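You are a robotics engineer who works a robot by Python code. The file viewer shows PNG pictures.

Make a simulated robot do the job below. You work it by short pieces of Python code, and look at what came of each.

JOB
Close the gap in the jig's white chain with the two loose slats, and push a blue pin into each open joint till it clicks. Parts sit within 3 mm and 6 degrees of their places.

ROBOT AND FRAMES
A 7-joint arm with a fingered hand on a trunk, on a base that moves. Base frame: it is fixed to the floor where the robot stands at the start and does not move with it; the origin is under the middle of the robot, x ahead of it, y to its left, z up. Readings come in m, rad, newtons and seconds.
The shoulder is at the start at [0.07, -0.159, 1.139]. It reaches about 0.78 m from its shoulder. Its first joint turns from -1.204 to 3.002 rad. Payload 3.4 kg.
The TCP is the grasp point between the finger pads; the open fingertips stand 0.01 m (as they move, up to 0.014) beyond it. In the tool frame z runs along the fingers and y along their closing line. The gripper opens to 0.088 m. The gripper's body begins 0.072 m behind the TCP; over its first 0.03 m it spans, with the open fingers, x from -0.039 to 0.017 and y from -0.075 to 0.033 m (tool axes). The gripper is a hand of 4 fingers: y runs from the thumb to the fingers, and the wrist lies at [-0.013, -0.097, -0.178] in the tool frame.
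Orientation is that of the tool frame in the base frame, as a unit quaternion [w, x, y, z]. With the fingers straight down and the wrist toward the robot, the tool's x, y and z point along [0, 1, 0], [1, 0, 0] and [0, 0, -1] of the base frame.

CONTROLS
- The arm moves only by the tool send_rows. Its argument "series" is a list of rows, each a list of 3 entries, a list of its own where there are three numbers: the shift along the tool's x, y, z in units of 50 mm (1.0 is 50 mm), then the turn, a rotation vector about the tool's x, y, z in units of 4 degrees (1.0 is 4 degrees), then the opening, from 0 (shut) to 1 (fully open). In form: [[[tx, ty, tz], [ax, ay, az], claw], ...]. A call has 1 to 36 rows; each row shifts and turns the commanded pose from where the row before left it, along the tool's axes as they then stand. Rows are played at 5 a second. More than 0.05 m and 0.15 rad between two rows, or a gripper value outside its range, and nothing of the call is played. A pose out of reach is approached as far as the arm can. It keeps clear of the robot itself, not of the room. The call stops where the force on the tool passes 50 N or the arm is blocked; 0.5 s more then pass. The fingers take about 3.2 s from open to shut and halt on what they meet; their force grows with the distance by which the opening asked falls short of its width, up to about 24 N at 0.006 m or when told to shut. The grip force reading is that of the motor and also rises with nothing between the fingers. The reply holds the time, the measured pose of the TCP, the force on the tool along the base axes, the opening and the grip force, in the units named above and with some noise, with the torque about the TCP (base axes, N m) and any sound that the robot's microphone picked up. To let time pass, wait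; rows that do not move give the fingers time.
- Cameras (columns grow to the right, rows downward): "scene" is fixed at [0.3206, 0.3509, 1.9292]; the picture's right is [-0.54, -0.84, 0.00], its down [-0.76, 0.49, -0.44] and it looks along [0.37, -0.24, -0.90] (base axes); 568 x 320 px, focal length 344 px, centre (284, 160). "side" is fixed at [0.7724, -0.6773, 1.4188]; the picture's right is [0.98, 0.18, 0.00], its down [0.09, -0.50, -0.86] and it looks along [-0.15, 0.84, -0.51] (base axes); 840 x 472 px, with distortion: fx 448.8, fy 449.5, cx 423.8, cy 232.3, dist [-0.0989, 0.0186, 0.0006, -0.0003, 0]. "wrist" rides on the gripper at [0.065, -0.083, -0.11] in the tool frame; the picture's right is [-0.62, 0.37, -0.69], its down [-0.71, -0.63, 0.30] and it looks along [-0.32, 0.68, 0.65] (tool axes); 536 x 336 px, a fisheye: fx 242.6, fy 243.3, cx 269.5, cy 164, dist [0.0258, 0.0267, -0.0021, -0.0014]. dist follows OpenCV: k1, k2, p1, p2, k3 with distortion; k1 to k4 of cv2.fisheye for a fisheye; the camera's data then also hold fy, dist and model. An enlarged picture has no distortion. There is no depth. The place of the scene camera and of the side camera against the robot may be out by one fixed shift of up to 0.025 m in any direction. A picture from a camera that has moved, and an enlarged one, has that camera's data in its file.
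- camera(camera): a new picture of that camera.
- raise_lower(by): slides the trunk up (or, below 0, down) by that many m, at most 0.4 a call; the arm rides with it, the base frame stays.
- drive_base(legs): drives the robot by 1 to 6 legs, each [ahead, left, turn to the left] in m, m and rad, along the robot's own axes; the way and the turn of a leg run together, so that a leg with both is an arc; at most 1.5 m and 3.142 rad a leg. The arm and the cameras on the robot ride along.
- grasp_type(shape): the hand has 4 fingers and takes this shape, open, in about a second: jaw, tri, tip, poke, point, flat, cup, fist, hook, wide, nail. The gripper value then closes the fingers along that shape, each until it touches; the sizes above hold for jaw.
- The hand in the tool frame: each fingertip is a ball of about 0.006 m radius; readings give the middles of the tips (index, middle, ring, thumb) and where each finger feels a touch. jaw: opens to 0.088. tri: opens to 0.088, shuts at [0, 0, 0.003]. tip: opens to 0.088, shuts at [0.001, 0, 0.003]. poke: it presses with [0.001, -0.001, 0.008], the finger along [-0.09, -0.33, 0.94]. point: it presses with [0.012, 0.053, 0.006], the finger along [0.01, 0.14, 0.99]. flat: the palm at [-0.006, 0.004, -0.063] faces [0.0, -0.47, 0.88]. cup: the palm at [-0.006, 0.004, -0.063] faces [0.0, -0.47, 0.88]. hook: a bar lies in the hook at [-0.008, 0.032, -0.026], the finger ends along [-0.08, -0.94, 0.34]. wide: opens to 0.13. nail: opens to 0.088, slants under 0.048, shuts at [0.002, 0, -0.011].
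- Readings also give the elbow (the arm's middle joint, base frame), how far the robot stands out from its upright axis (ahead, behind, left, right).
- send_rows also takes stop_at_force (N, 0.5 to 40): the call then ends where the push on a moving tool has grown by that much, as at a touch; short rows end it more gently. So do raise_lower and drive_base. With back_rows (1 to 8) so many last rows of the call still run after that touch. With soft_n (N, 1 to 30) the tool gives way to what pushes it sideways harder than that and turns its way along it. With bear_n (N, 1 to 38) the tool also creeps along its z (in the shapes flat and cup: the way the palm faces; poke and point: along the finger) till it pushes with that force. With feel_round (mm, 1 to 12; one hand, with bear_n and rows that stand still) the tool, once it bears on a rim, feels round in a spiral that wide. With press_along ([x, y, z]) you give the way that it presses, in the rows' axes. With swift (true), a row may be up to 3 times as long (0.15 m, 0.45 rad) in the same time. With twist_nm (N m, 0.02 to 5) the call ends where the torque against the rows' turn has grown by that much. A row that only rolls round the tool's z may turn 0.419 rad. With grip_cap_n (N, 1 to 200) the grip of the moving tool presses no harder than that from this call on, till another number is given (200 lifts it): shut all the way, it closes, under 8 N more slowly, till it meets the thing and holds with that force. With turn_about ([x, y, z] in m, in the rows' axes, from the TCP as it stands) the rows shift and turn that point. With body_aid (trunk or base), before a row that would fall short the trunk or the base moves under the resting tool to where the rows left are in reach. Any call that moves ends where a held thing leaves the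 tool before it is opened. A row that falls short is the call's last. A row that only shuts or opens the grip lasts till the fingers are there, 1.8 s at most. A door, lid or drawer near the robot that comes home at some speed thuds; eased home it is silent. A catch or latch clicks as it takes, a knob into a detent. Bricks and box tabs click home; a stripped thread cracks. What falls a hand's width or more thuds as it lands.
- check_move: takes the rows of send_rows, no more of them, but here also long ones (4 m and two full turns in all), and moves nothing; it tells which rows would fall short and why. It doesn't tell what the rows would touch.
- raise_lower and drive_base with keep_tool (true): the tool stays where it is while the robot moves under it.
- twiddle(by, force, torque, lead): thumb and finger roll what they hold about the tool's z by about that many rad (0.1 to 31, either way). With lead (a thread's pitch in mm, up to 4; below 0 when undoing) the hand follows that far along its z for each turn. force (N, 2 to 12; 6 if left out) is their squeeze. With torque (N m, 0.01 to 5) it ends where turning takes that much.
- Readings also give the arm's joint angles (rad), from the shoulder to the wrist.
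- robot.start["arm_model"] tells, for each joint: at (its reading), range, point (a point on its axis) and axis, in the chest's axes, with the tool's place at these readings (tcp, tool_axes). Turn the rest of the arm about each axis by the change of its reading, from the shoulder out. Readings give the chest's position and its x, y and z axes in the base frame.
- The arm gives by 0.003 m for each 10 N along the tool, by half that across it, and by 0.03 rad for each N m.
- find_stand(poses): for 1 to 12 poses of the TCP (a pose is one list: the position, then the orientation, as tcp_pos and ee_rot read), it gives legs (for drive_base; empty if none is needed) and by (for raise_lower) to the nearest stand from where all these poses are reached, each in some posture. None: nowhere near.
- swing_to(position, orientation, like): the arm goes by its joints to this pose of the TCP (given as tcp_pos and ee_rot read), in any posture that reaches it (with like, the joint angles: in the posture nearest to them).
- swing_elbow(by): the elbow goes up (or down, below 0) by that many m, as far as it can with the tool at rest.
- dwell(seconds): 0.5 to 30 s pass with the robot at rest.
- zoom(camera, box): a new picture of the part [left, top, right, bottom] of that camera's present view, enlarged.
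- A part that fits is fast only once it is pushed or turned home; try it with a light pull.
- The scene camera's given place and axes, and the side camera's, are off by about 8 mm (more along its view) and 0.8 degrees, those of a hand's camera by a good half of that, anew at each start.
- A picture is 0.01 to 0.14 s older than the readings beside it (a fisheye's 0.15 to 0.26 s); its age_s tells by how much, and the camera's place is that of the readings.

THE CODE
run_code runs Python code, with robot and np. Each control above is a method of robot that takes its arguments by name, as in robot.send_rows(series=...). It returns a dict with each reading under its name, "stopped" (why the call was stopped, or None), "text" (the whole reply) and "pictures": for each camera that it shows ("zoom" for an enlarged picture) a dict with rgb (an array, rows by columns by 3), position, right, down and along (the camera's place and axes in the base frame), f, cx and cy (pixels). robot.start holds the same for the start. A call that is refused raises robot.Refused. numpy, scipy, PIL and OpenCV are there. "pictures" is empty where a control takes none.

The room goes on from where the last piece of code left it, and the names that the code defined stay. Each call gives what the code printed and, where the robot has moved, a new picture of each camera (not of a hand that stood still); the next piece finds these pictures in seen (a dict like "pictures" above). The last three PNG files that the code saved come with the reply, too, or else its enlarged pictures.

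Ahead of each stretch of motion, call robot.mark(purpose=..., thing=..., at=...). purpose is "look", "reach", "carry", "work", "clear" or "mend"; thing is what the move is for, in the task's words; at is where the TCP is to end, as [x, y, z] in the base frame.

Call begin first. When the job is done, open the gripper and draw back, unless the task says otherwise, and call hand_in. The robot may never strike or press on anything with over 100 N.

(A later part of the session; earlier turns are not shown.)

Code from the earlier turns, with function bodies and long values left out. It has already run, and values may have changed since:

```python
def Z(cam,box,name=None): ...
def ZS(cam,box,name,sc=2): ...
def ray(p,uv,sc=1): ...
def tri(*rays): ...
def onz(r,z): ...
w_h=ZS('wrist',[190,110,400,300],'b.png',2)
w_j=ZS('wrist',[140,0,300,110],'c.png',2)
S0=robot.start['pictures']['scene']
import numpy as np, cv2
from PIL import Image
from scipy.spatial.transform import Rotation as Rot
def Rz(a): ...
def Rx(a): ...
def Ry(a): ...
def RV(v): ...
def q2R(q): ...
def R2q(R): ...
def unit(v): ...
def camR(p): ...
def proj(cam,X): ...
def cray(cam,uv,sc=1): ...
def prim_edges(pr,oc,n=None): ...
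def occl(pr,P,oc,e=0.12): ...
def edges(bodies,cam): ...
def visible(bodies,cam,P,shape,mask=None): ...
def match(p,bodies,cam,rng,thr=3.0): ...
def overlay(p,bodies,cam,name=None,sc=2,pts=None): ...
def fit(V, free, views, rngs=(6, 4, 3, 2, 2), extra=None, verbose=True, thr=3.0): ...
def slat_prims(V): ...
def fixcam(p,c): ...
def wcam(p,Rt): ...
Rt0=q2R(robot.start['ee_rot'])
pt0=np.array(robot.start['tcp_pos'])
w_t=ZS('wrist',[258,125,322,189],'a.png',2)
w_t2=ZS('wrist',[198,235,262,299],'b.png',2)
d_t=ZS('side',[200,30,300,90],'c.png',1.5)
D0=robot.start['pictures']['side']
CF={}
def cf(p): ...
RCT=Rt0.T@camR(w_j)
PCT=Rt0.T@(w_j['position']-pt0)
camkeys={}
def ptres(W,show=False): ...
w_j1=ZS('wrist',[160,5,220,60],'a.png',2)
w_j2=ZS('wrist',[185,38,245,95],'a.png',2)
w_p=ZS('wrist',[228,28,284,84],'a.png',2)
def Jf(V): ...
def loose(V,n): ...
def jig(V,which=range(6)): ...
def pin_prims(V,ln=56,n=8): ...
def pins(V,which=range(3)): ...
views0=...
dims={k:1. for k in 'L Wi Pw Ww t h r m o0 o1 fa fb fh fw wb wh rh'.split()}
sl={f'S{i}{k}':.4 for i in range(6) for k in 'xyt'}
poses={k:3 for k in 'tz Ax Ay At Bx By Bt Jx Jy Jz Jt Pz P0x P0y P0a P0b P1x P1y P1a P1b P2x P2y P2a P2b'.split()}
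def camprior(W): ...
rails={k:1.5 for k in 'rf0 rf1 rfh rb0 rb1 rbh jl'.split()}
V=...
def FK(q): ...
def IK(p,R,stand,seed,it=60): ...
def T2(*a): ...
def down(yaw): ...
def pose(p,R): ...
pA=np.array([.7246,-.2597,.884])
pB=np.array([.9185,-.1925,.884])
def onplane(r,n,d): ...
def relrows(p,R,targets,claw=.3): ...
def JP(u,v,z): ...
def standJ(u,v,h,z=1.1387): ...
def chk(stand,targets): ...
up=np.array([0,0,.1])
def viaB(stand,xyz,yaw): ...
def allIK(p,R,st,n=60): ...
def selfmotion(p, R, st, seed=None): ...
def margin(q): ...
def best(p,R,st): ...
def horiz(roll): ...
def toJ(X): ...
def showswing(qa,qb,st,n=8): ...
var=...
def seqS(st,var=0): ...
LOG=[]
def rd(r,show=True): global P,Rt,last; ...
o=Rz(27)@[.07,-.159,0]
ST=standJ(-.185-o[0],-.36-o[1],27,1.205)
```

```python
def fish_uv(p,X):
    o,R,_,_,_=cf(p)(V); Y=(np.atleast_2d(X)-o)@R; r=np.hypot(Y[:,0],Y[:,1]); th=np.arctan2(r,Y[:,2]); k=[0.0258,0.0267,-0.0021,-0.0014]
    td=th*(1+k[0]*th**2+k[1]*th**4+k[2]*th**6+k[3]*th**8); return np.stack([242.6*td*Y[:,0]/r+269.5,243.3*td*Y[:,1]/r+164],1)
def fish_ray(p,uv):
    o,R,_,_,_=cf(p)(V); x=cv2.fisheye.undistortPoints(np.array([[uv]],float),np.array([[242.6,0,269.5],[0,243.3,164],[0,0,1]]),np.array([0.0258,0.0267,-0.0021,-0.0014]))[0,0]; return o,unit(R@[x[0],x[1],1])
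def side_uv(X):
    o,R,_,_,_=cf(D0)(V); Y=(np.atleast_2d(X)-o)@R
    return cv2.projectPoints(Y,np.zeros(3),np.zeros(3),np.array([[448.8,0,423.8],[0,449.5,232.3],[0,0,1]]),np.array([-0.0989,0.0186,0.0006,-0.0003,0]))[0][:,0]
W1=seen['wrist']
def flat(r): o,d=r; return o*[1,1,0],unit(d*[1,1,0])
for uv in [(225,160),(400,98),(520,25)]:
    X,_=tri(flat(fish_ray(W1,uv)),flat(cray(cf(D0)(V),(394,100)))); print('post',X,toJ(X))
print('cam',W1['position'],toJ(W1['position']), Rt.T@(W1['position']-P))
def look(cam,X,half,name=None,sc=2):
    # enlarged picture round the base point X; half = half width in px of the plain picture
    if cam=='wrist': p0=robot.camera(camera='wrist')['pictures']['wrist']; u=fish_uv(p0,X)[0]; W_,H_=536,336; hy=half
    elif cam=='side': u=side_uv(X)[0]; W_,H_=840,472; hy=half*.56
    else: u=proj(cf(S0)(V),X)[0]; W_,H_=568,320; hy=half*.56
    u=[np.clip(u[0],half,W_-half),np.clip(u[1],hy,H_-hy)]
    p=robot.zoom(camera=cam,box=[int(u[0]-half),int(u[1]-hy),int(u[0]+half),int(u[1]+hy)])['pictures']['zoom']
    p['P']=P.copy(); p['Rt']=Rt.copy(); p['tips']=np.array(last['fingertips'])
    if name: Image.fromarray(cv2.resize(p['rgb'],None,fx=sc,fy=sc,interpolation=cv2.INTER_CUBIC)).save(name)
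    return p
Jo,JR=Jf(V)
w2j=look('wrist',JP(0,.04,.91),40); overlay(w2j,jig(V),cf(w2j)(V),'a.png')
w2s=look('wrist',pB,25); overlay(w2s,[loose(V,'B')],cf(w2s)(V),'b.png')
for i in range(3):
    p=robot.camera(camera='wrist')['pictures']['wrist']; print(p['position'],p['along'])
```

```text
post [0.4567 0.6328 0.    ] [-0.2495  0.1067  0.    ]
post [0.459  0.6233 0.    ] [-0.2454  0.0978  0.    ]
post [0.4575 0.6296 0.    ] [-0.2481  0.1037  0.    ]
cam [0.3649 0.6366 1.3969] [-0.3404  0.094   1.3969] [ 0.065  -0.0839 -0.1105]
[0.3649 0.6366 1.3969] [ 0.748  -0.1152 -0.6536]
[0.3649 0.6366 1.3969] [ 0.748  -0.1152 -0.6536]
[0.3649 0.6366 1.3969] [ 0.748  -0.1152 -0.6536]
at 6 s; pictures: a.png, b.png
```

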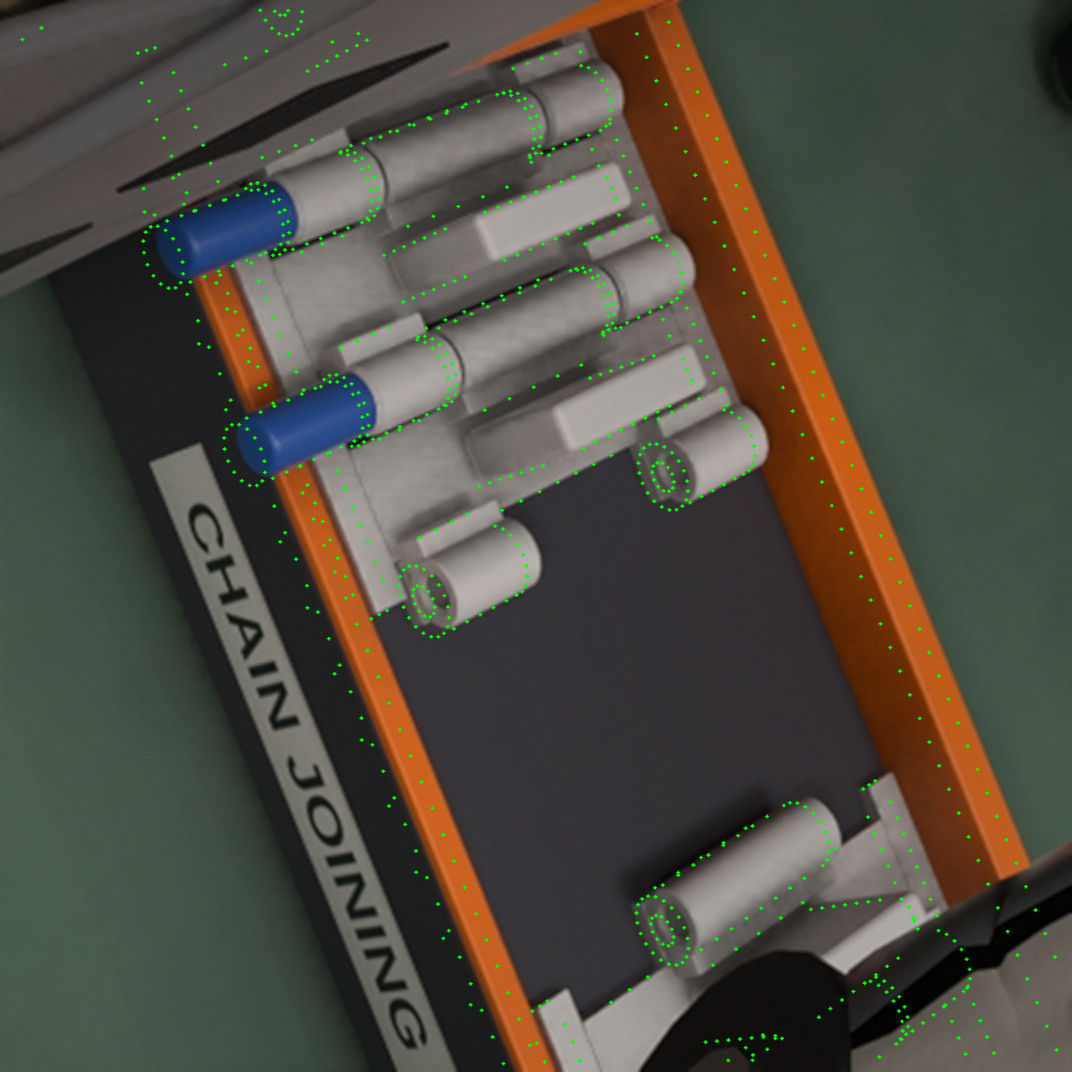

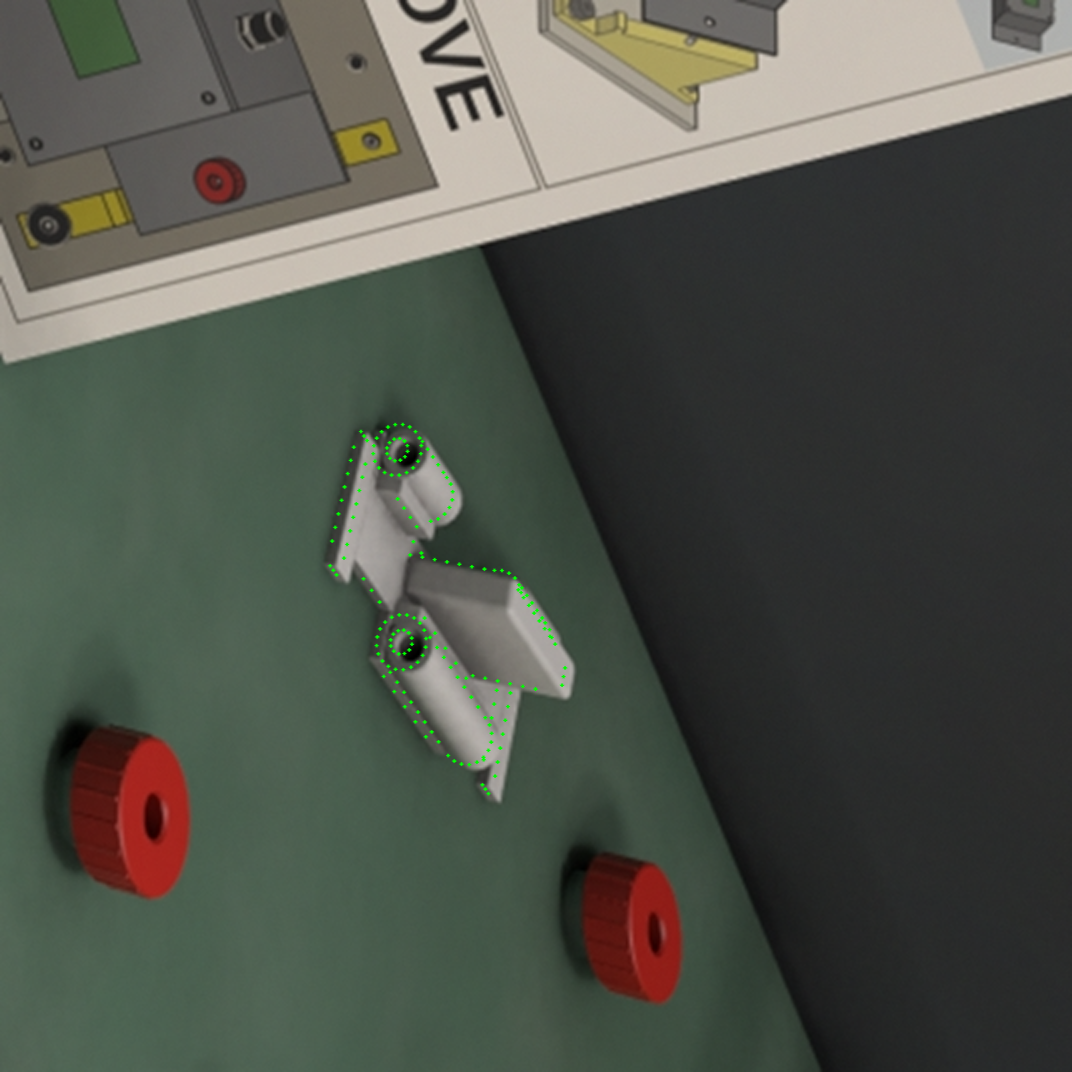

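```python
W0=robot.start['pictures']['wrist']
for uv in [(69,155),(75,156)]:
    X=onplane(fish_ray(W0,uv),[0,0,1],0); print('foot',toJ(X))
for uv in [(113,213),(117,218)]:
    X=onplane(fish_ray(W1,uv),[0,0,1],0); print('foot1',toJ(X))
for a,b in [((96,5),(387,100)),((111,5),(400,100))]:
    X,_=tri(flat(fish_ray(W0,a)),flat(cray(cf(D0)(V),b))); print('post',toJ(X))
for uv in [(300,133),(400,86),(500,38),(300,117),(400,52),(300,50),(350,12)]:
    o,d=flat(fish_ray(W1,uv)); print(uv,[toJ(tri((o,d),flat(cray(cf(D0)(V),b)))[0])[:2] for b in[(387,100),(400,100)]])
print('left foot',toJ([-0.6084,0.8365,0]))
print('tips',[toJ(P+Rt@np.array(t)).round(3) for t in last['fingertips']])
_=ZS('side',[330,0,470,80],'a.png',1.5); _=ZS('scene',[40,250,170,320],'b.png',2)
Image.fromarray(cv2.resize(W1['rgb'],None,fx=2.2,fy=2.2,interpolation=cv2.INTER_CUBIC)).save('c.png')
```

```text
foot [-0.2591  0.1247  0.    ]
foot [-0.2345  0.1039  0.    ]
foot1 [-0.0627  0.1834  0.    ]
foot1 [-0.0518  0.1505  0.    ]
post [-0.272   0.1064  0.    ]
post [-0.2322  0.1112  0.    ]
(300, 133) [array([-0.2689,  0.0997]), array([-0.2288,  0.1034])]
(400, 86) [array([-0.2689,  0.0997]), array([-0.2288,  0.1034])]
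(500, 38) [array([-0.2692,  0.1004]), array([-0.2292,  0.1044])]
(300, 117) [array([-0.2711,  0.1044]), array([-0.232 ,  0.1107])]
(400, 52) [array([-0.2727,  0.1077]), array([-0.2342,  0.1157])]
(300, 50) [array([-0.279 ,  0.1209]), array([-0.2434,  0.1366])]
(350, 12) [array([-0.2794,  0.122 ]), array([-0.2441,  0.1382])]
left foot [-1.3338  0.1158  0.    ]
tips [array([-0.195,  0.102,  1.284]), array([-0.189,  0.09 ,  1.283]), array([-0.232,  0.053,  1.329]), array([-0.281,  0.052,  1.285])]
a.png 5.55 times; it has an f, cx and cy of its own (475, 840, 3) 2489.0 556.3 1328.1
b.png 4.37 times; it has an f, cx and cy of its own (320, 568, 3) 1503.5 1066.1 -379.1
at 6 s; pictures: a.png, b.png, c.png
```

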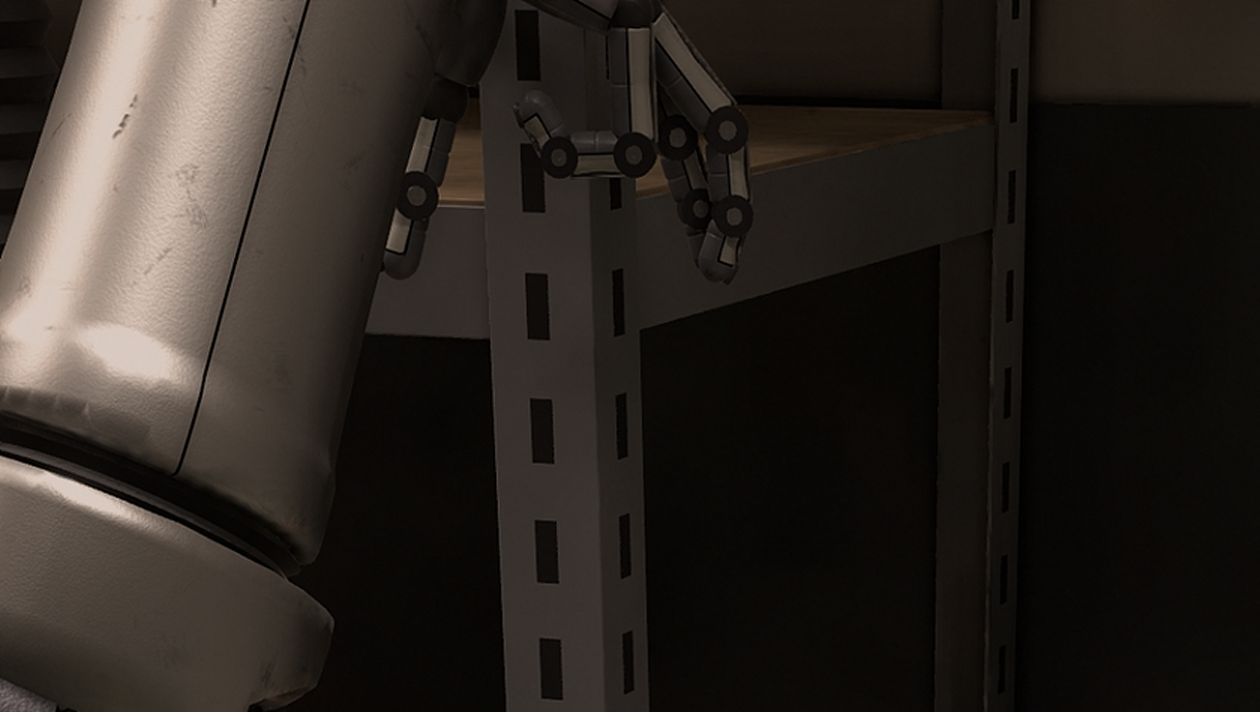

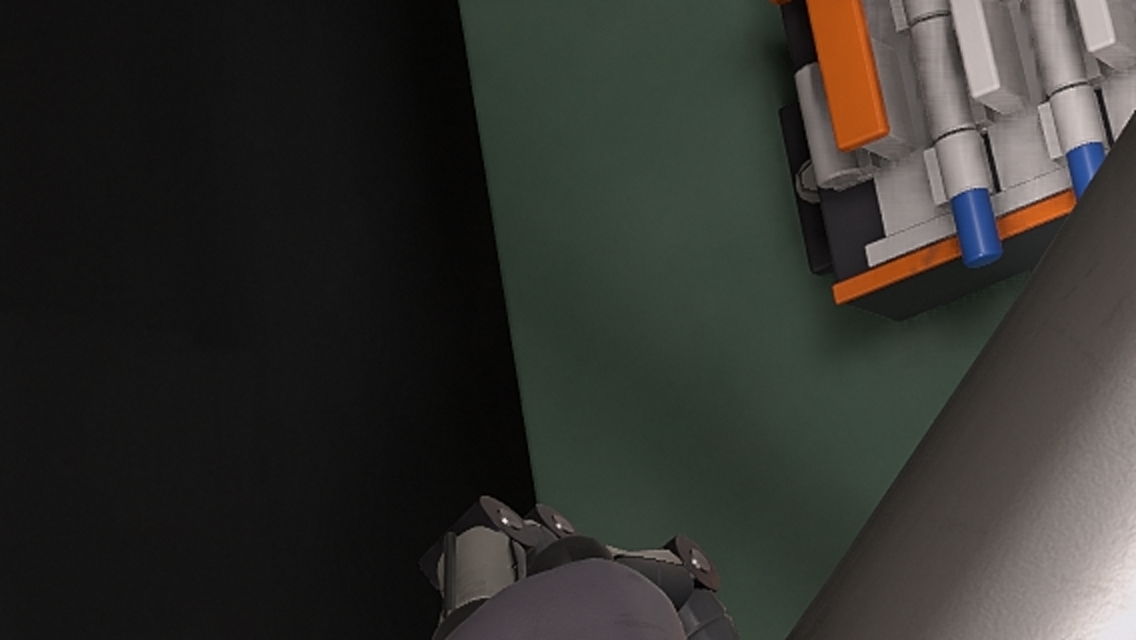

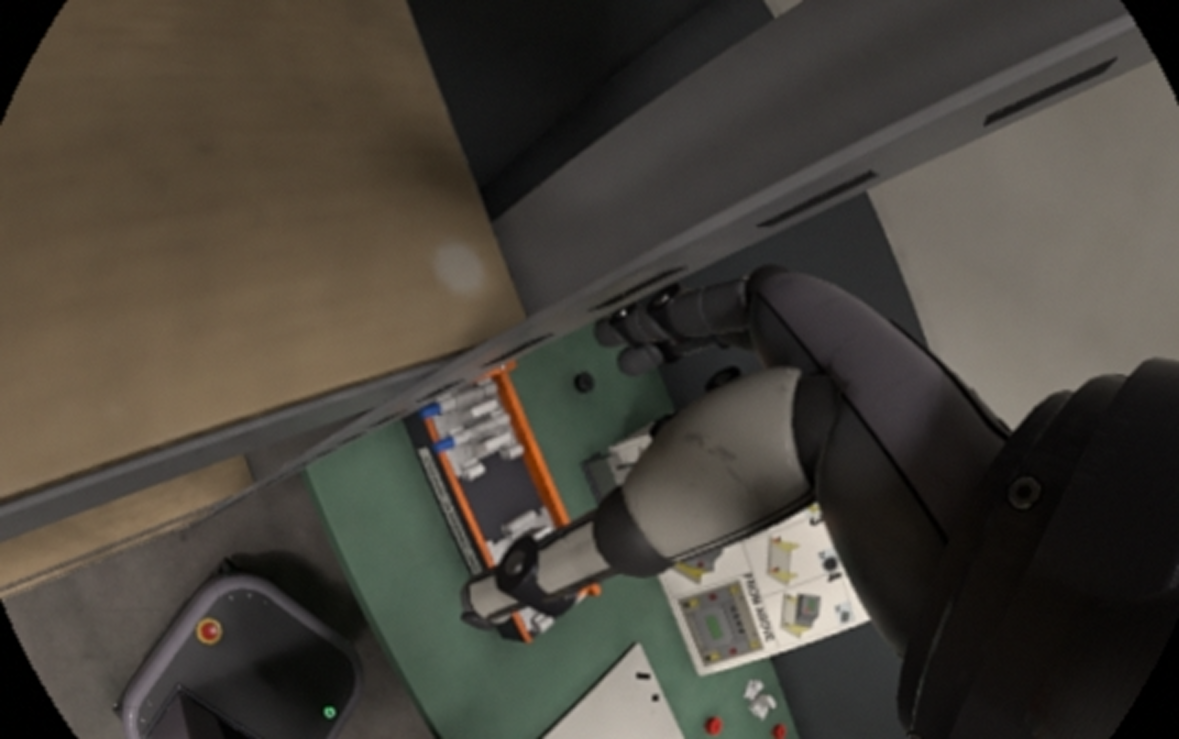

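```python
from scipy.spatial.transform import Slerp
HE=[(pt0,Rt0,W0)]
def upd(r=None):
    # pose of the TCP from the hand camera's place (steadier than one reading)
    global P,Rt,PCT,RCT,Wp
    Wp=robot.camera(camera='wrist')['pictures']['wrist']
    if r is not None: HE.append((np.array(r['tcp_pos']),q2R(r['ee_rot']),{k:v for k,v in Wp.items() if k!='rgb'}))
    Rt=camR(Wp)@RCT.T; P=np.array(Wp['position'])-Rt@PCT
def hestat():
    a=np.array([R.T@(w['position']-p) for p,R,w in HE]); rr=Rot.from_matrix([R.T@camR(w) for p,R,w in HE]); m=rr.mean()
    return a.mean(0),a.std(0),m.as_matrix(),(m.inv()*rr).as_rotvec().std(0)
upd(last); PCT=np.array([0.065,-0.0833,-0.1098]); RCT=hestat()[2]; upd()
CLAW=1.0
def plan(wps,smooth=2.0,start=None):
    # wps: (pos,R,claw,m per row[,rad per row]); corners are rounded over `smooth` rows
    p,R=start if start else (P,Rt); ts=[0.];ps=[p];Rs=[R];cs=[CLAW]
    for w in wps:
        ang=np.linalg.norm(Rot.from_matrix(Rs[-1].T@w[1]).as_rotvec())
        ts.append(ts[-1]+max(np.linalg.norm(w[0]-ps[-1])/w[3],ang/(w[4] if len(w)>4 else .12),.3)); ps.append(np.array(w[0])); Rs.append(w[1]); cs.append(cs[-1] if w[2] is None else w[2])
    n=int(np.ceil(ts[-1]+smooth)); ts=np.array(ts)*(n-smooth)/ts[-1]; ps=np.array(ps); sl_=Slerp(ts,Rot.from_matrix(Rs)); out=[]
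    for k in range(1,n+1):
        tt=np.clip(np.linspace(k-smooth,k,21),0,ts[-1])
        out.append((np.array([np.interp(tt,ts,ps[:,i]).mean() for i in range(3)]),sl_(tt).mean().as_matrix(),float(np.clip(np.interp(tt,ts,cs).mean(),0,1))))
    rows=[]
    for p2,R2,c in out:
        rows+=relrows(p,R,[(p2,R2)],round(c,4)); p,R=p2,R2
    return rows,out
def go(rows,show=True,**kw):
    global CLAW
    r=robot.send_rows(series=rows,**kw); rd(r,False); upd(r); CLAW=rows[-1][2]
    if show:
        print('\n'.join(l for l in r['text'].split('\n') if not l.startswith(('chest','stands','trunk','robot x','shape','ee_rot'))))
        print('stopped:',r['stopped'],'| P',P,'jig',toJ(P))
    return r
def ck(rows): t=robot.check_move(series=rows)['text'].split('\n')[0]; print(len(rows),'rows:',t); return t.startswith('every')
def ang(R1,R2): return np.degrees(Rot.from_matrix(R1@R2.T).as_rotvec())
RA=down(-69.3); RJ=down(-100.35); RB=down(5.6)
rows,out=plan([(JP(-.20,-.0,1.27),down(14),1.0,.03),(JP(-.02,-.09,1.16),down(-12),.8,.045),(JP(.16,-.25,1.05),down(-40),.6,.048),(JP(.19,-.45,1.0),down(-55),.45,.048),(pA+[-.0,.05,.075],RA,.36,.045),(pA+[0,0,.04],RA,.36,.025)])
ck(rows)
for p,R,c in out[:8]: print(toJ(p).round(3),toJ(p+R@PCT).round(3),toJ(p+R@[-.013,-.097,-.178]).round(3),round(c,2))
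```

```text
28 rows: every row is in reach
[-0.233  0.067  1.285] [-0.337  0.088  1.395] [-0.314  0.012  1.463] 1.0
[-0.224  0.048  1.281] [-0.327  0.07   1.391] [-0.306 -0.006  1.459] 1.0
[-0.211  0.023  1.275] [-0.314  0.046  1.385] [-0.293 -0.03   1.453] 1.0
[-0.191 -0.     1.264] [-0.294  0.027  1.374] [-0.276 -0.05   1.442] 0.99
[-0.162 -0.019  1.247] [-0.261  0.015  1.356] [-0.249 -0.063  1.425] 0.96
[-0.127 -0.036  1.226] [-0.224  0.007  1.335] [-0.218 -0.072  1.404] 0.92
[-0.093 -0.054  1.205] [-0.185 -0.002  1.314] [-0.187 -0.081  1.383] 0.88
[-0.059 -0.071  1.184] [-0.146 -0.012  1.293] [-0.154 -0.09   1.362] 0.84
at 6 s; pictures: scene, wrist, side
```

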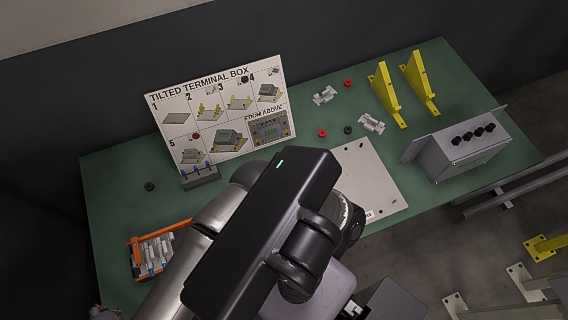

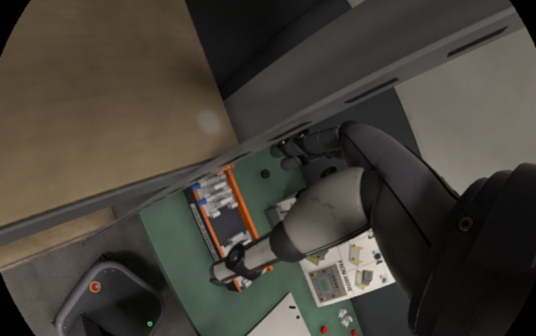

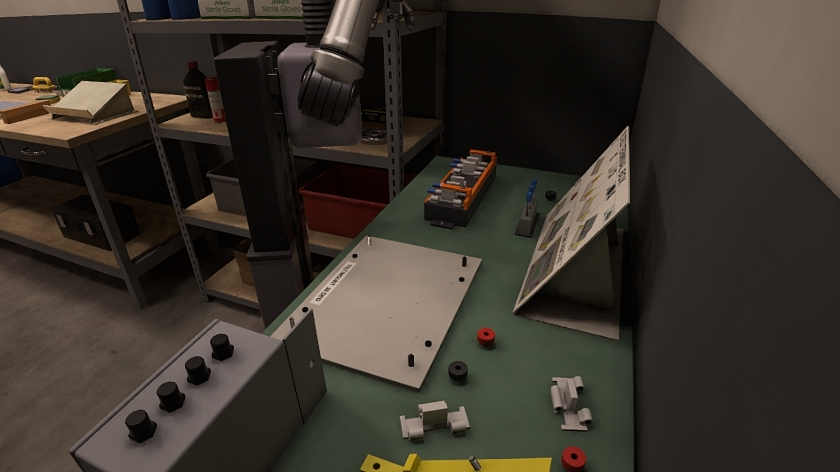

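```python
go(rows); print('err',(P-out[-1][0])*1000,ang(Rt,out[-1][1])); print(hestat())
w3=look('wrist',pA-[0,0,.02],70); overlay(w3,[loose(V,'A')],cf(w3)(V),'a.png',pts=P+w3['tips']@Rt.T)
d3=look('side',pA+[0,0,.015],100); overlay(d3,[loose(V,'A')],cf(d3)(V),'b.png',1.5,pts=P+w3['tips']@Rt.T)
s3=look('scene',pA+[0,0,.015],47); overlay(s3,[loose(V,'A')],cf(s3)(V),'c.png',2,pts=P+w3['tips']@Rt.T)
```

```text
time_s: 12.9
tcp_pos: [0.7282, -0.2625, 0.9265]
contact_force: [0.1, 0.4, 0.4]
ft_torque: [-0.01, -0.04, 0.03]
width: 0.0329
grasp_force: 0.1
fingertips: [[0.0086, 0.0222, 0.003], [-0.0074, 0.0213, 0.0032], [-0.0203, -0.006, -0.0468], [0.0002, -0.0235, 0.0021]]
joint angles: [2.314, 2.288, 1.037, 1.7, 0.571, 1.342, -2.103]
elbow: [0.3997, -0.0904, 1.0803]
joints allow a turn about the tool's z of: [1.396, -0.698]
stopped: None | P [ 0.7277 -0.2612  0.9257] jig [ 0.1777 -0.7241  0.9257]
err [ 3.056  -1.5278  1.7421] [ 0.0703 -0.2491  0.3052]
(array([ 0.0651, -0.084 , -0.1093]), array([0.0002, 0.0007, 0.0009]), array([[-0.621 , -0.7141, -0.323 ],
       [ 0.3675, -0.6293,  0.6848],
       [-0.6923,  0.3065,  0.6533]]), array([0.0011, 0.001 , 0.0015]))
at 13 s; pictures: scene, wrist, side, a.png, b.png, c.png
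```

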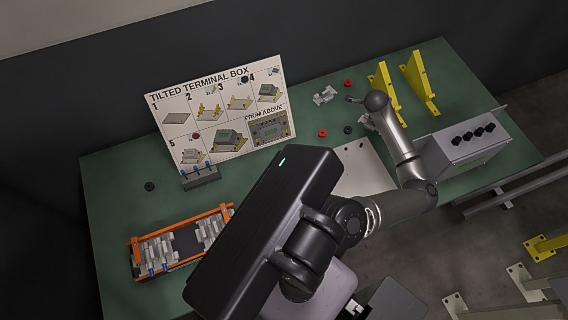

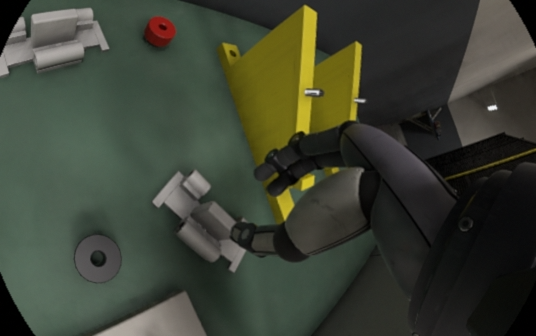

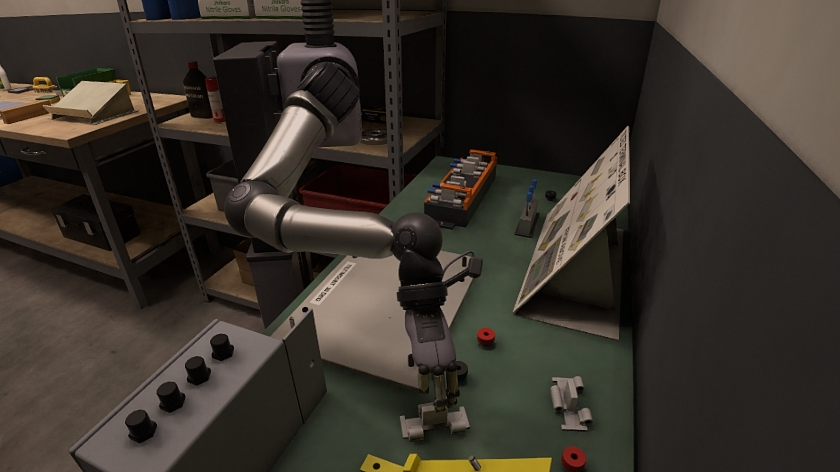

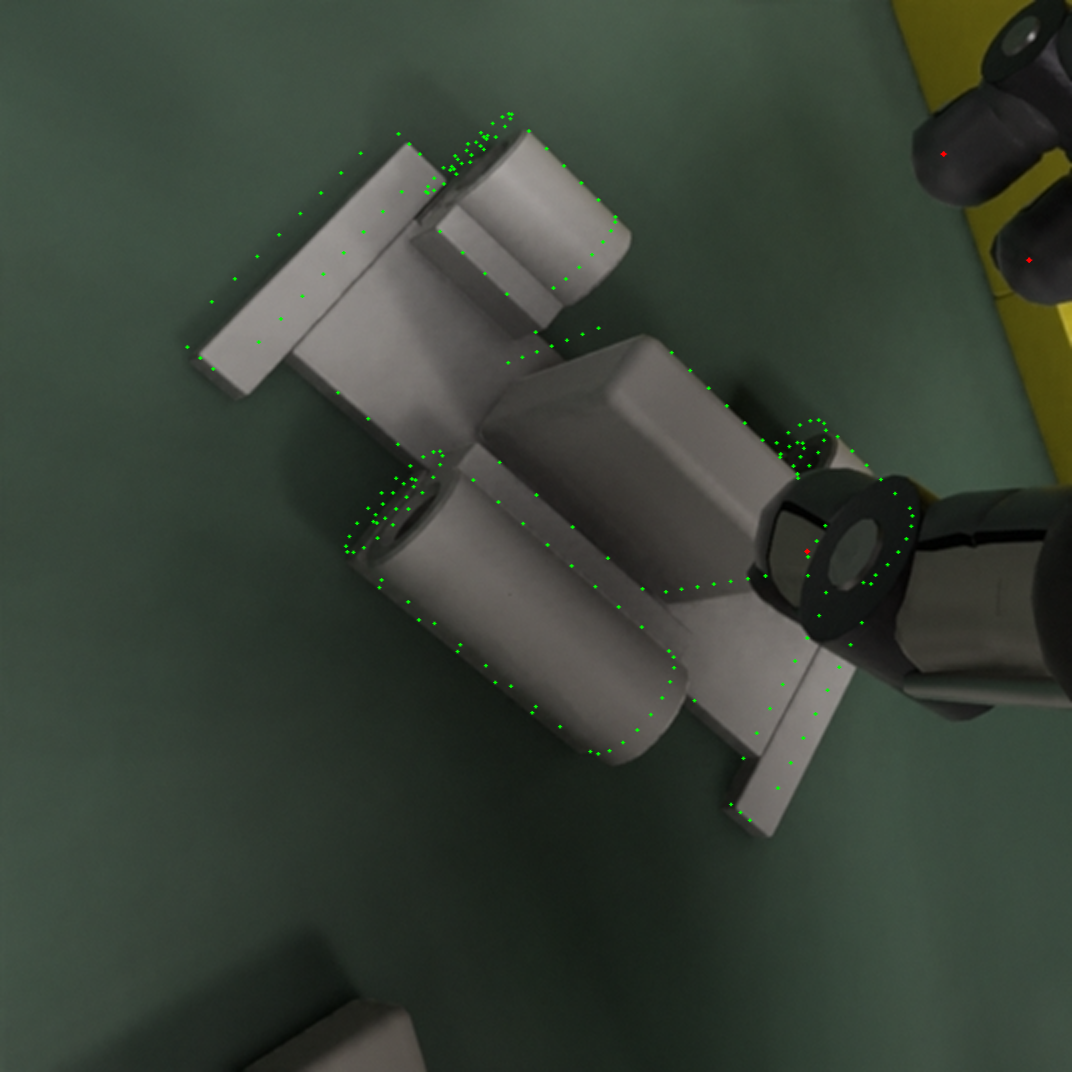

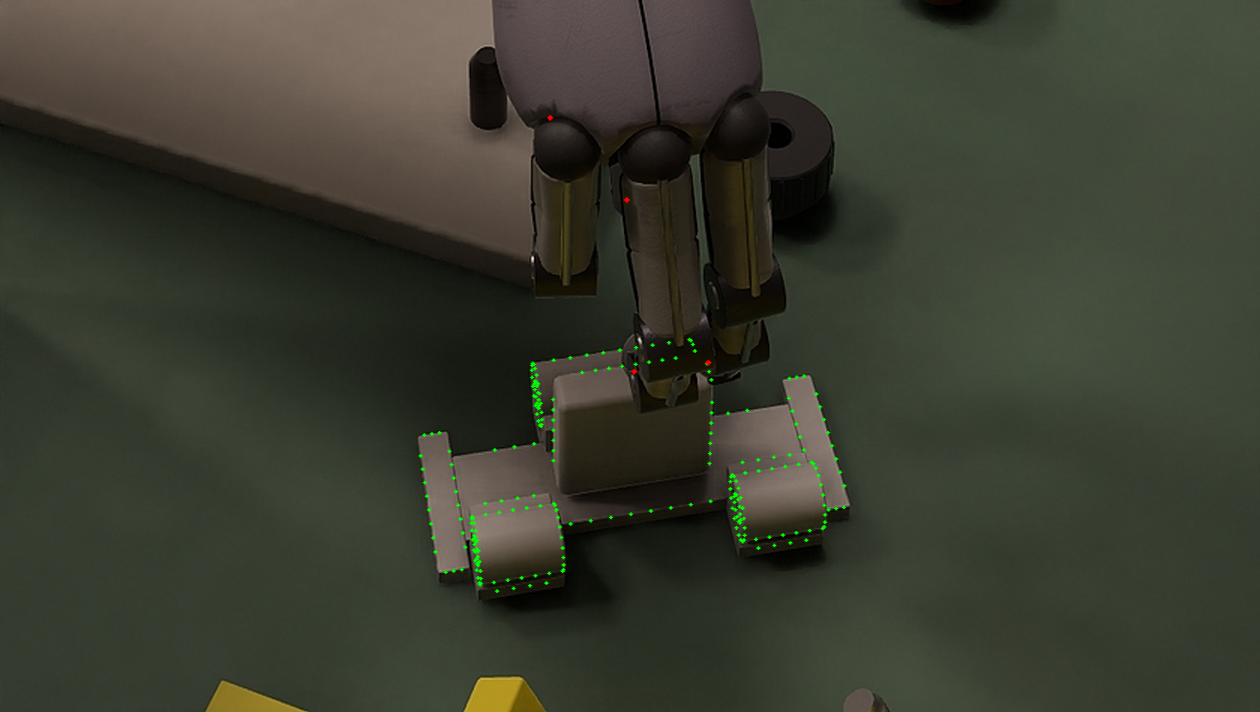

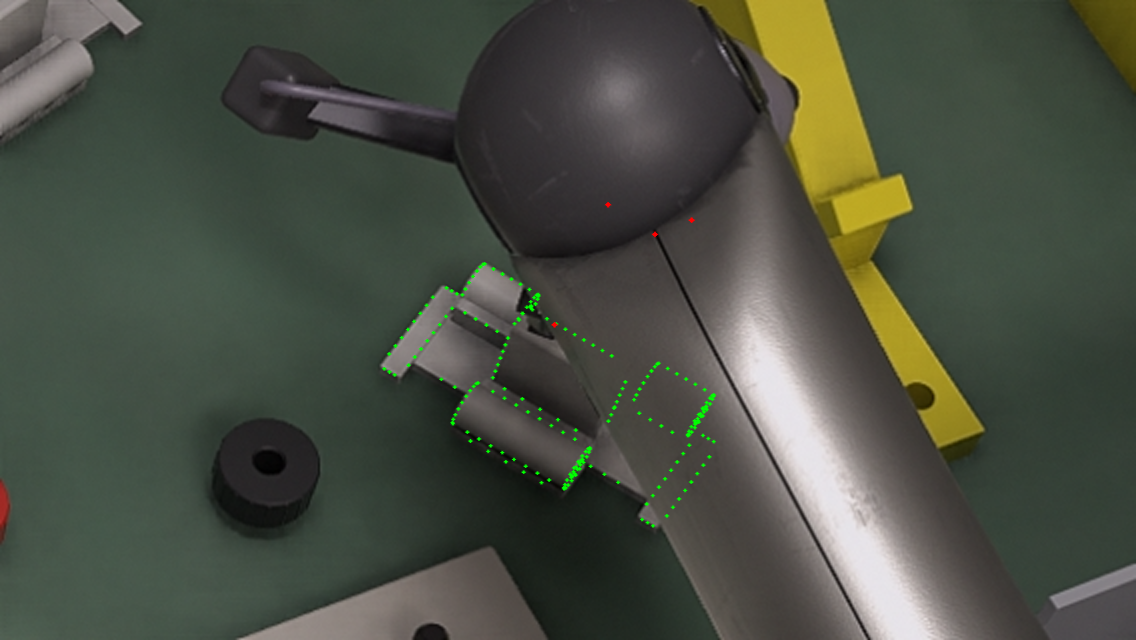

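```python
w3b=look('wrist',pB-[0,0,.02],55); w3t=look('wrist',P+Rt@[0,0,.003],52,'a.png')
POSE={}
def regpose(tag,p,R):
    POSE[tag]=(np.array(p),np.array(R))
    for k in 'xyzabc': V.setdefault(f'T{tag}_{k}',0.)
def tool(V,tag):
    p,R=POSE[tag]; g=lambda s:np.array([V[f'T{tag}_{k}'] for k in s]); return p+g('xyz')/1000,RV(np.radians(g('abc')))@R
def regw(p,tag):
    if tag not in POSE:
        R=camR(p)@RCT.T; regpose(tag,p['position']-R@PCT,R)
    def f(V):
        o,R=tool(V,tag); return (o+R@(PCT+np.array([V['w_x'],V['w_y'],V['w_z']])/1000),R@RCT@RV(np.radians([V['w_a'],V['w_b'],V['w_c']])),p['f'],p['cx'],p['cy'])
    CF[id(p)]=(p,f); return p
for p in (w_j,w_h,w_t,w_t2,w_j1,w_j2,w_p): regw(p,0)
for p in (w2j,w2s): regw(p,2)
for p in (w3,w3b,w3t): regw(p,3)
def mask(p,polys,sc=2):
    m=np.zeros(p['rgb'].shape[:2],np.uint8)
    for q in polys: cv2.fillPoly(m,[(np.array(q)/sc).astype(np.int32)],1)
    p['mask']=m>0
mask(w2j,[[(0,0),(660,0),(0,310)],[(620,1072),(760,930),(850,940),(1072,830),(1072,1072)]])
mask(w3,[[(740,590),(760,490),(830,455),(1072,470),(1072,730),(940,730),(800,650)]])
def vw(p,b): return (p,cf(p),b)
A_=lambda V:[loose(V,'A')]; B_=lambda V:[loose(V,'B')]
def tk(tag,s=.5,r=.07): return {**{f'T{tag}_{k}':s for k in 'xyz'},**{f'T{tag}_{k}':r for k in 'abc'}}
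V=fit(V,tk(2,3,.3),[vw(w2j,jig),vw(w2s,B_)],rngs=(8,8,6,4,3,2))
V.update(T3_x=3.3,T3_y=1.2)
V=fit(V,tk(3,3,.3),[vw(w3,A_),vw(w3b,B_)],rngs=(8,8,6,4,3,2))
overlay(w3b,B_(V),cf(w3b)(V),'b.png'); overlay(w3,A_(V),cf(w3)(V),'c.png');
```

```text
n/med [(676, 0.32), (187, 0.45)]
T2_x=-2.39(0.33), T2_y=-1.08(0.12), T2_z=-1.97(0.40), T2_a=0.04(0.02), T2_b=-0.02(0.06), T2_c=0.20(0.01)
n/med [(165, 0.5), (196, 0.4)]
T3_x=2.84(0.09), T3_y=1.32(0.15), T3_z=0.70(0.15), T3_a=0.06(0.10), T3_b=0.03(0.06), T3_c=0.09(0.03)
at 13 s; pictures: a.png, b.png, c.png
```

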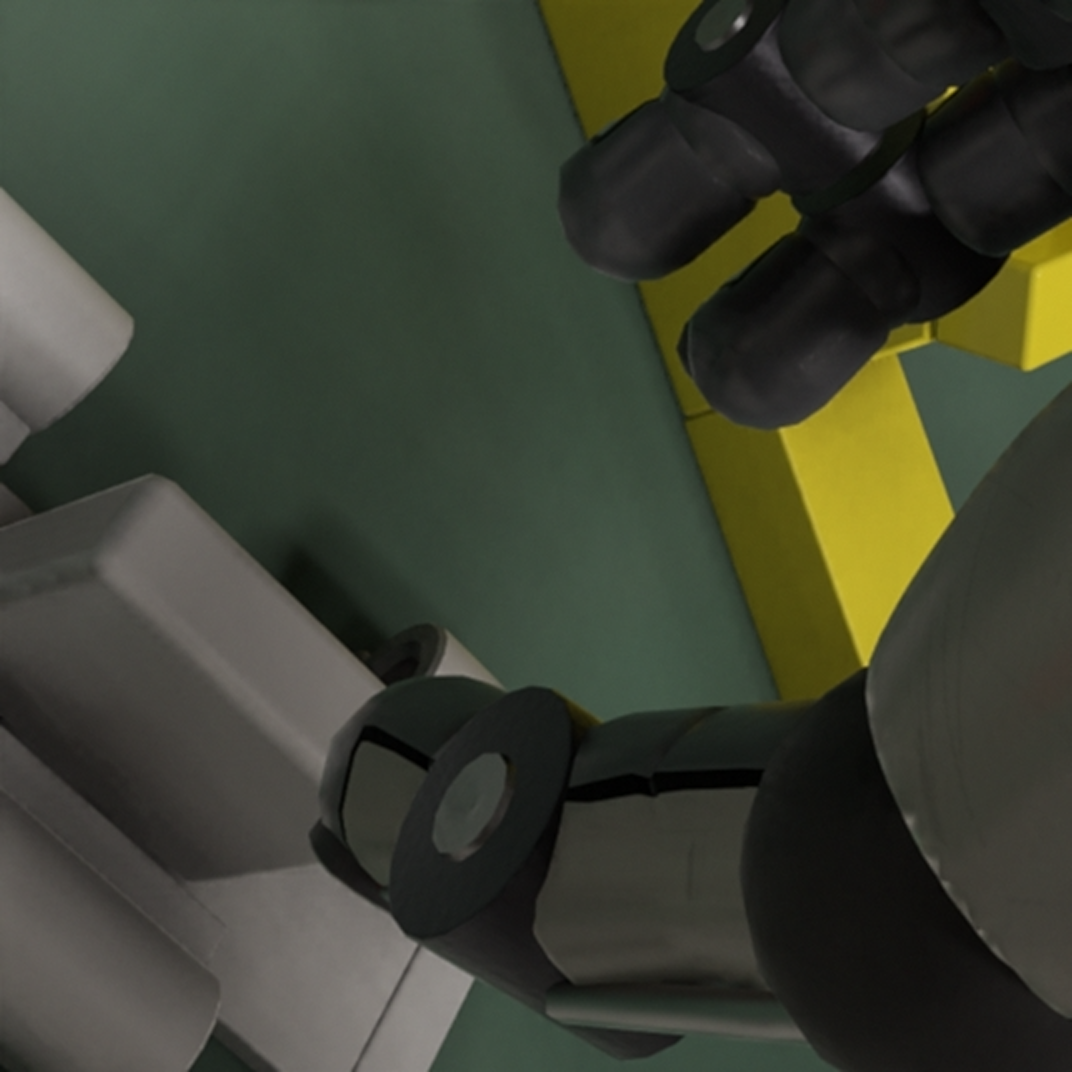

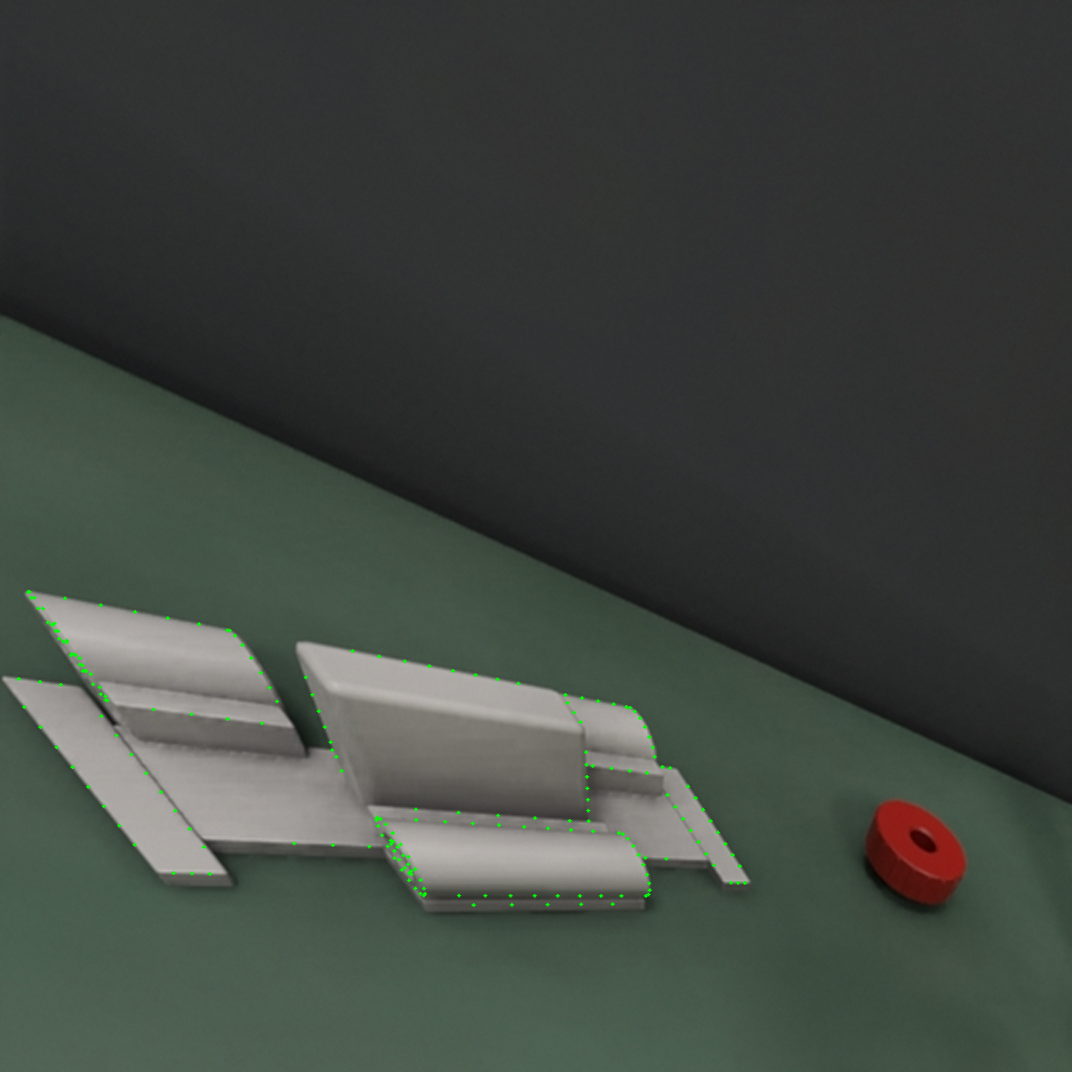

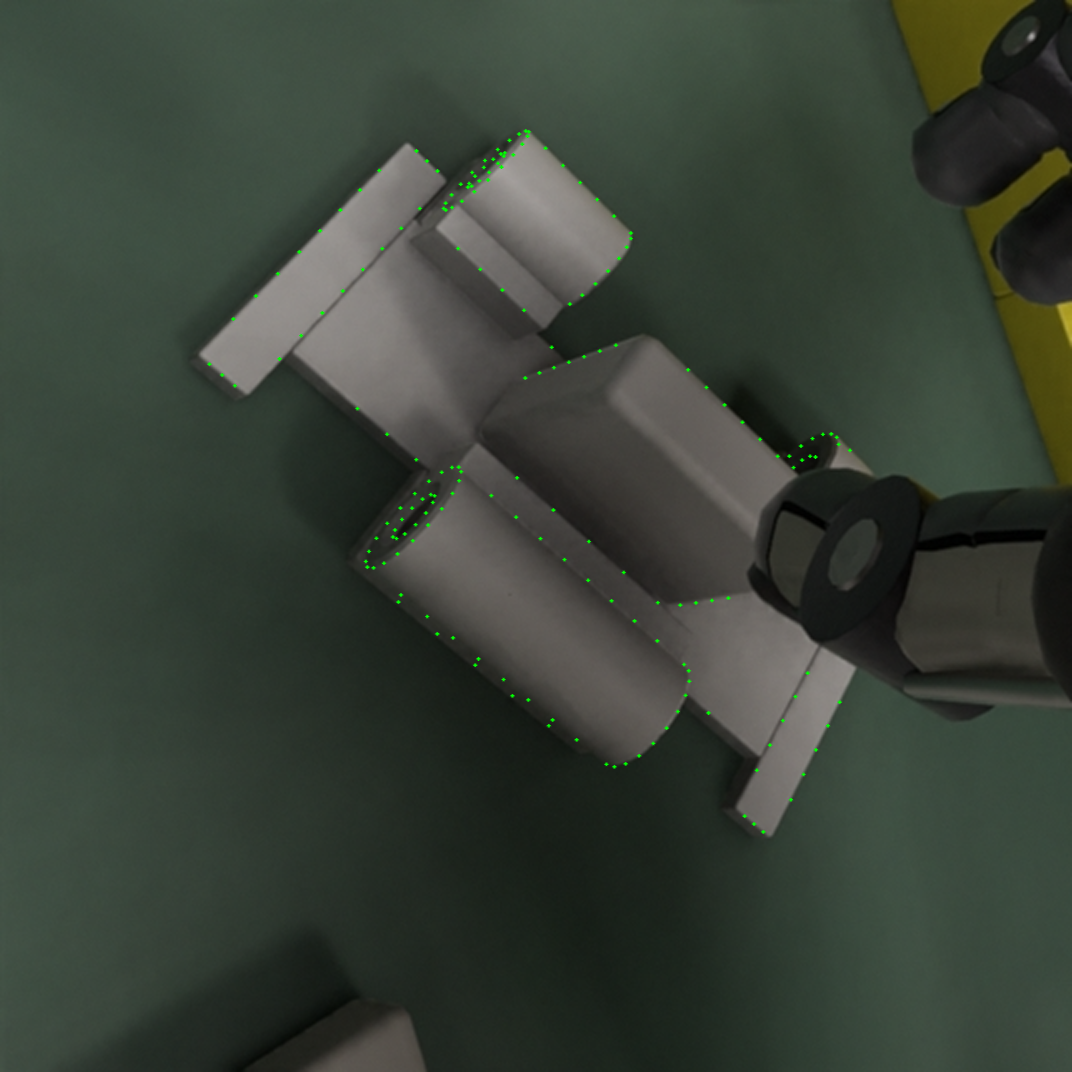

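```python
ft0=np.array(robot.start['fingertips']); ft3=w3['tips']
known=[]
KN=[(0,ft0[0],w_t,(330,465),2,5),(0,ft0[1],w_t,(503,685),2,5),(0,ft0[2],w_t,(722,862),2,5),(0,ft0[3],w_t2,(440,585),2,10),(0,ft0[3],d_t,(385,530),1.5,2),(0,ft0[2],d_t,(779,567),1.5,3),(0,ft0[1],d_t,(829,572),1.5,3),
 (3,ft3[0],w3t,(634,205),2,2),(3,ft3[1],w3t,(771,349),2,2),(3,ft3[3],w3t,(438,794),2,3)]
TP={**tk(0,2,.15),**tk(2,.6,.08),**tk(3,.6,.08)}
def knres(W,show=False):
    r=[]
    for tag,x,p,uv,sc,s in KN:
        o,R=tool(W,tag); e=proj(cf(p)(W),o+R@x)[0]-(np.array(uv)+.5)/sc; r.append(e/s)
        if show: print(tag,e.round(1),end='; ')
    return np.concatenate(r)
def allprior(W): return np.concatenate([ptres(W),camprior(W),knres(W),[W[k]/s for k,s in TP.items()]])
views=[vw(p,b) for p,c,b in views0]+[vw(w2j,jig),vw(w2s,B_),vw(w3,A_),vw(w3b,B_)]
def big(more={},rngs=(3,2,2)):
    return fit(V,{**dims,**rails,'P':1,**poses,**sl,**{k:30 for k in camkeys},**{k:30 for k in TP},'hr':1,'hl':2,'hx':2,'sr':1,**more},views,rngs=rngs,extra=allprior)
V=big(); _=knres(V,True)
o,R=tool(V,3); b=loose(V,'A'); print('\nslat in tool',R.T@(b[0]-o)*1000, ang(R,down(V['At']-90)))
```

```text
n/med [(450, 0.28), (210, 0.3), (224, 0.27), (1162, 0.26), (1147, 0.28), (153, 0.24), (704, 0.3), (579, 0.26), (161, 0.23), (677, 0.25), (188, 0.27), (165, 0.51), (194, 0.3)]
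L=47.98(0.05), Wi=41.13(0.05), Pw=11.20(0.04), Ww=18.20(0.04), h=11.17(0.04), r=7.00(0.02), m=19.05(0.03), o0=20.74(0.04), o1=39.47(0.04), fa=17.87(0.04), fb=4.82(0.03), fh=36.03(0.07), fw=5.83(0.06), wb=8.17(0.03), wh=11.97(0.08), rh=3.09(0.04), rf0=48.51(0.18), rf1=54.67(0.18), rfh=2.73(0.07), rb0=49.07(0.17), rb1=58.07(0.18), rbh=21.82(0.07), jl=163.03(0.36), P=38.10(0.05), tz=851.13(0.61), Ax=722.64(0.56), Ay=-259.64(0.65), At=20.50(0.08), Bx=917.11(0.58), By=-193.05(0.73), Bt=95.44(0.08), Jx=683.67(0.63), Jy=484.14(0.55), Jz=900.83(0.58), Jt=-10.55(0.06), Pz=957.39(0.57), P0x=870.84(0.63), P0y=396.41(0.59), P0a=-0.07(0.20), P0b=0.17(0.31), P1x=861.85(0.61), P1y=356.47(0.57), P1a=0.38(0.20), P1b=-1.35(0.36), P2x=856.25(0.59), P2y=317.77(0.56), P2a=0.01(0.20), P2b=-0.13(0.26), S0x=0.11(0.17), S0y=-0.12(0.19), S0t=-0.09(0.08), S1x=0.15(0.17), S1y=-0.05(0.18), S1t=-0.02(0.06), S2x=0.24(0.16), S2y=-0.03(0.17), S2t=-0.06(0.05), S3x=0.30(0.16), S3y=0.01(0.17), S3t=0.07(0.06), S4x=0.09(0.17), S4y=0.00(0.18), S4t=-0.01(0.06), S5x=0.13(0.17), S5y=-0.03(0.19), S5t=-0.15(0.07), s_x=3.09(0.96), s_y=10.67(0.92), s_z=-6.77(0.98), s_a=0.56(0.05), s_b=-0.53(0.05), s_c=0.25(0.06), d_x=8.35(0.92), d_y=12.52(0.95), d_z=-9.51(0.64), d_a=0.42(0.02), d_b=0.08(0.05), d_c=0.10(0.04), w_x=1.25(0.29), w_y=-3.38(0.38), w_z=-3.16(0.41), w_a=-0.59(0.07), w_b=0.33(0.07), w_c=-0.27(0.07), T0_x=0.25(0.58), T0_y=0.84(0.65), T0_z=1.52(0.56), T0_a=-0.06(0.06), T0_b=0.06(0.07), T0_c=-0.12(0.06), T2_x=-0.06(0.56), T2_y=-0.04(0.54), T2_z=-0.29(0.50), T2_a=-0.00(0.06), T2_b=0.03(0.06), T2_c=0.07(0.05), T3_x=0.06(0.56), T3_y=-0.13(0.55), T3_z=0.33(0.49), T3_a=0.01(0.07), T3_b=0.02(0.06), T3_c=-0.02(0.06), hr=5.88(0.02), hl=21.50(0.08), hx=39.84(0.07), sr=2.86(0.05)
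0 [ 8.3 10.5]; 0 [ 4.6 -4.2]; 0 [ 8.8 -3.9]; 0 [ -0.6 -10.4]; 0 [0.5 2.6]; 0 [ 4.  -2.5]; 0 [-4.8 -2.3]; 3 [-0.  -4.1]; 3 [-4.3  4. ]; 3 [-1.8  1.1]; 
slat in tool [-4.4392 -3.4243 74.9233] [ 0.0786 -0.2306  0.4892]
at 13 s; pictures: none, as the robot has not moved
```

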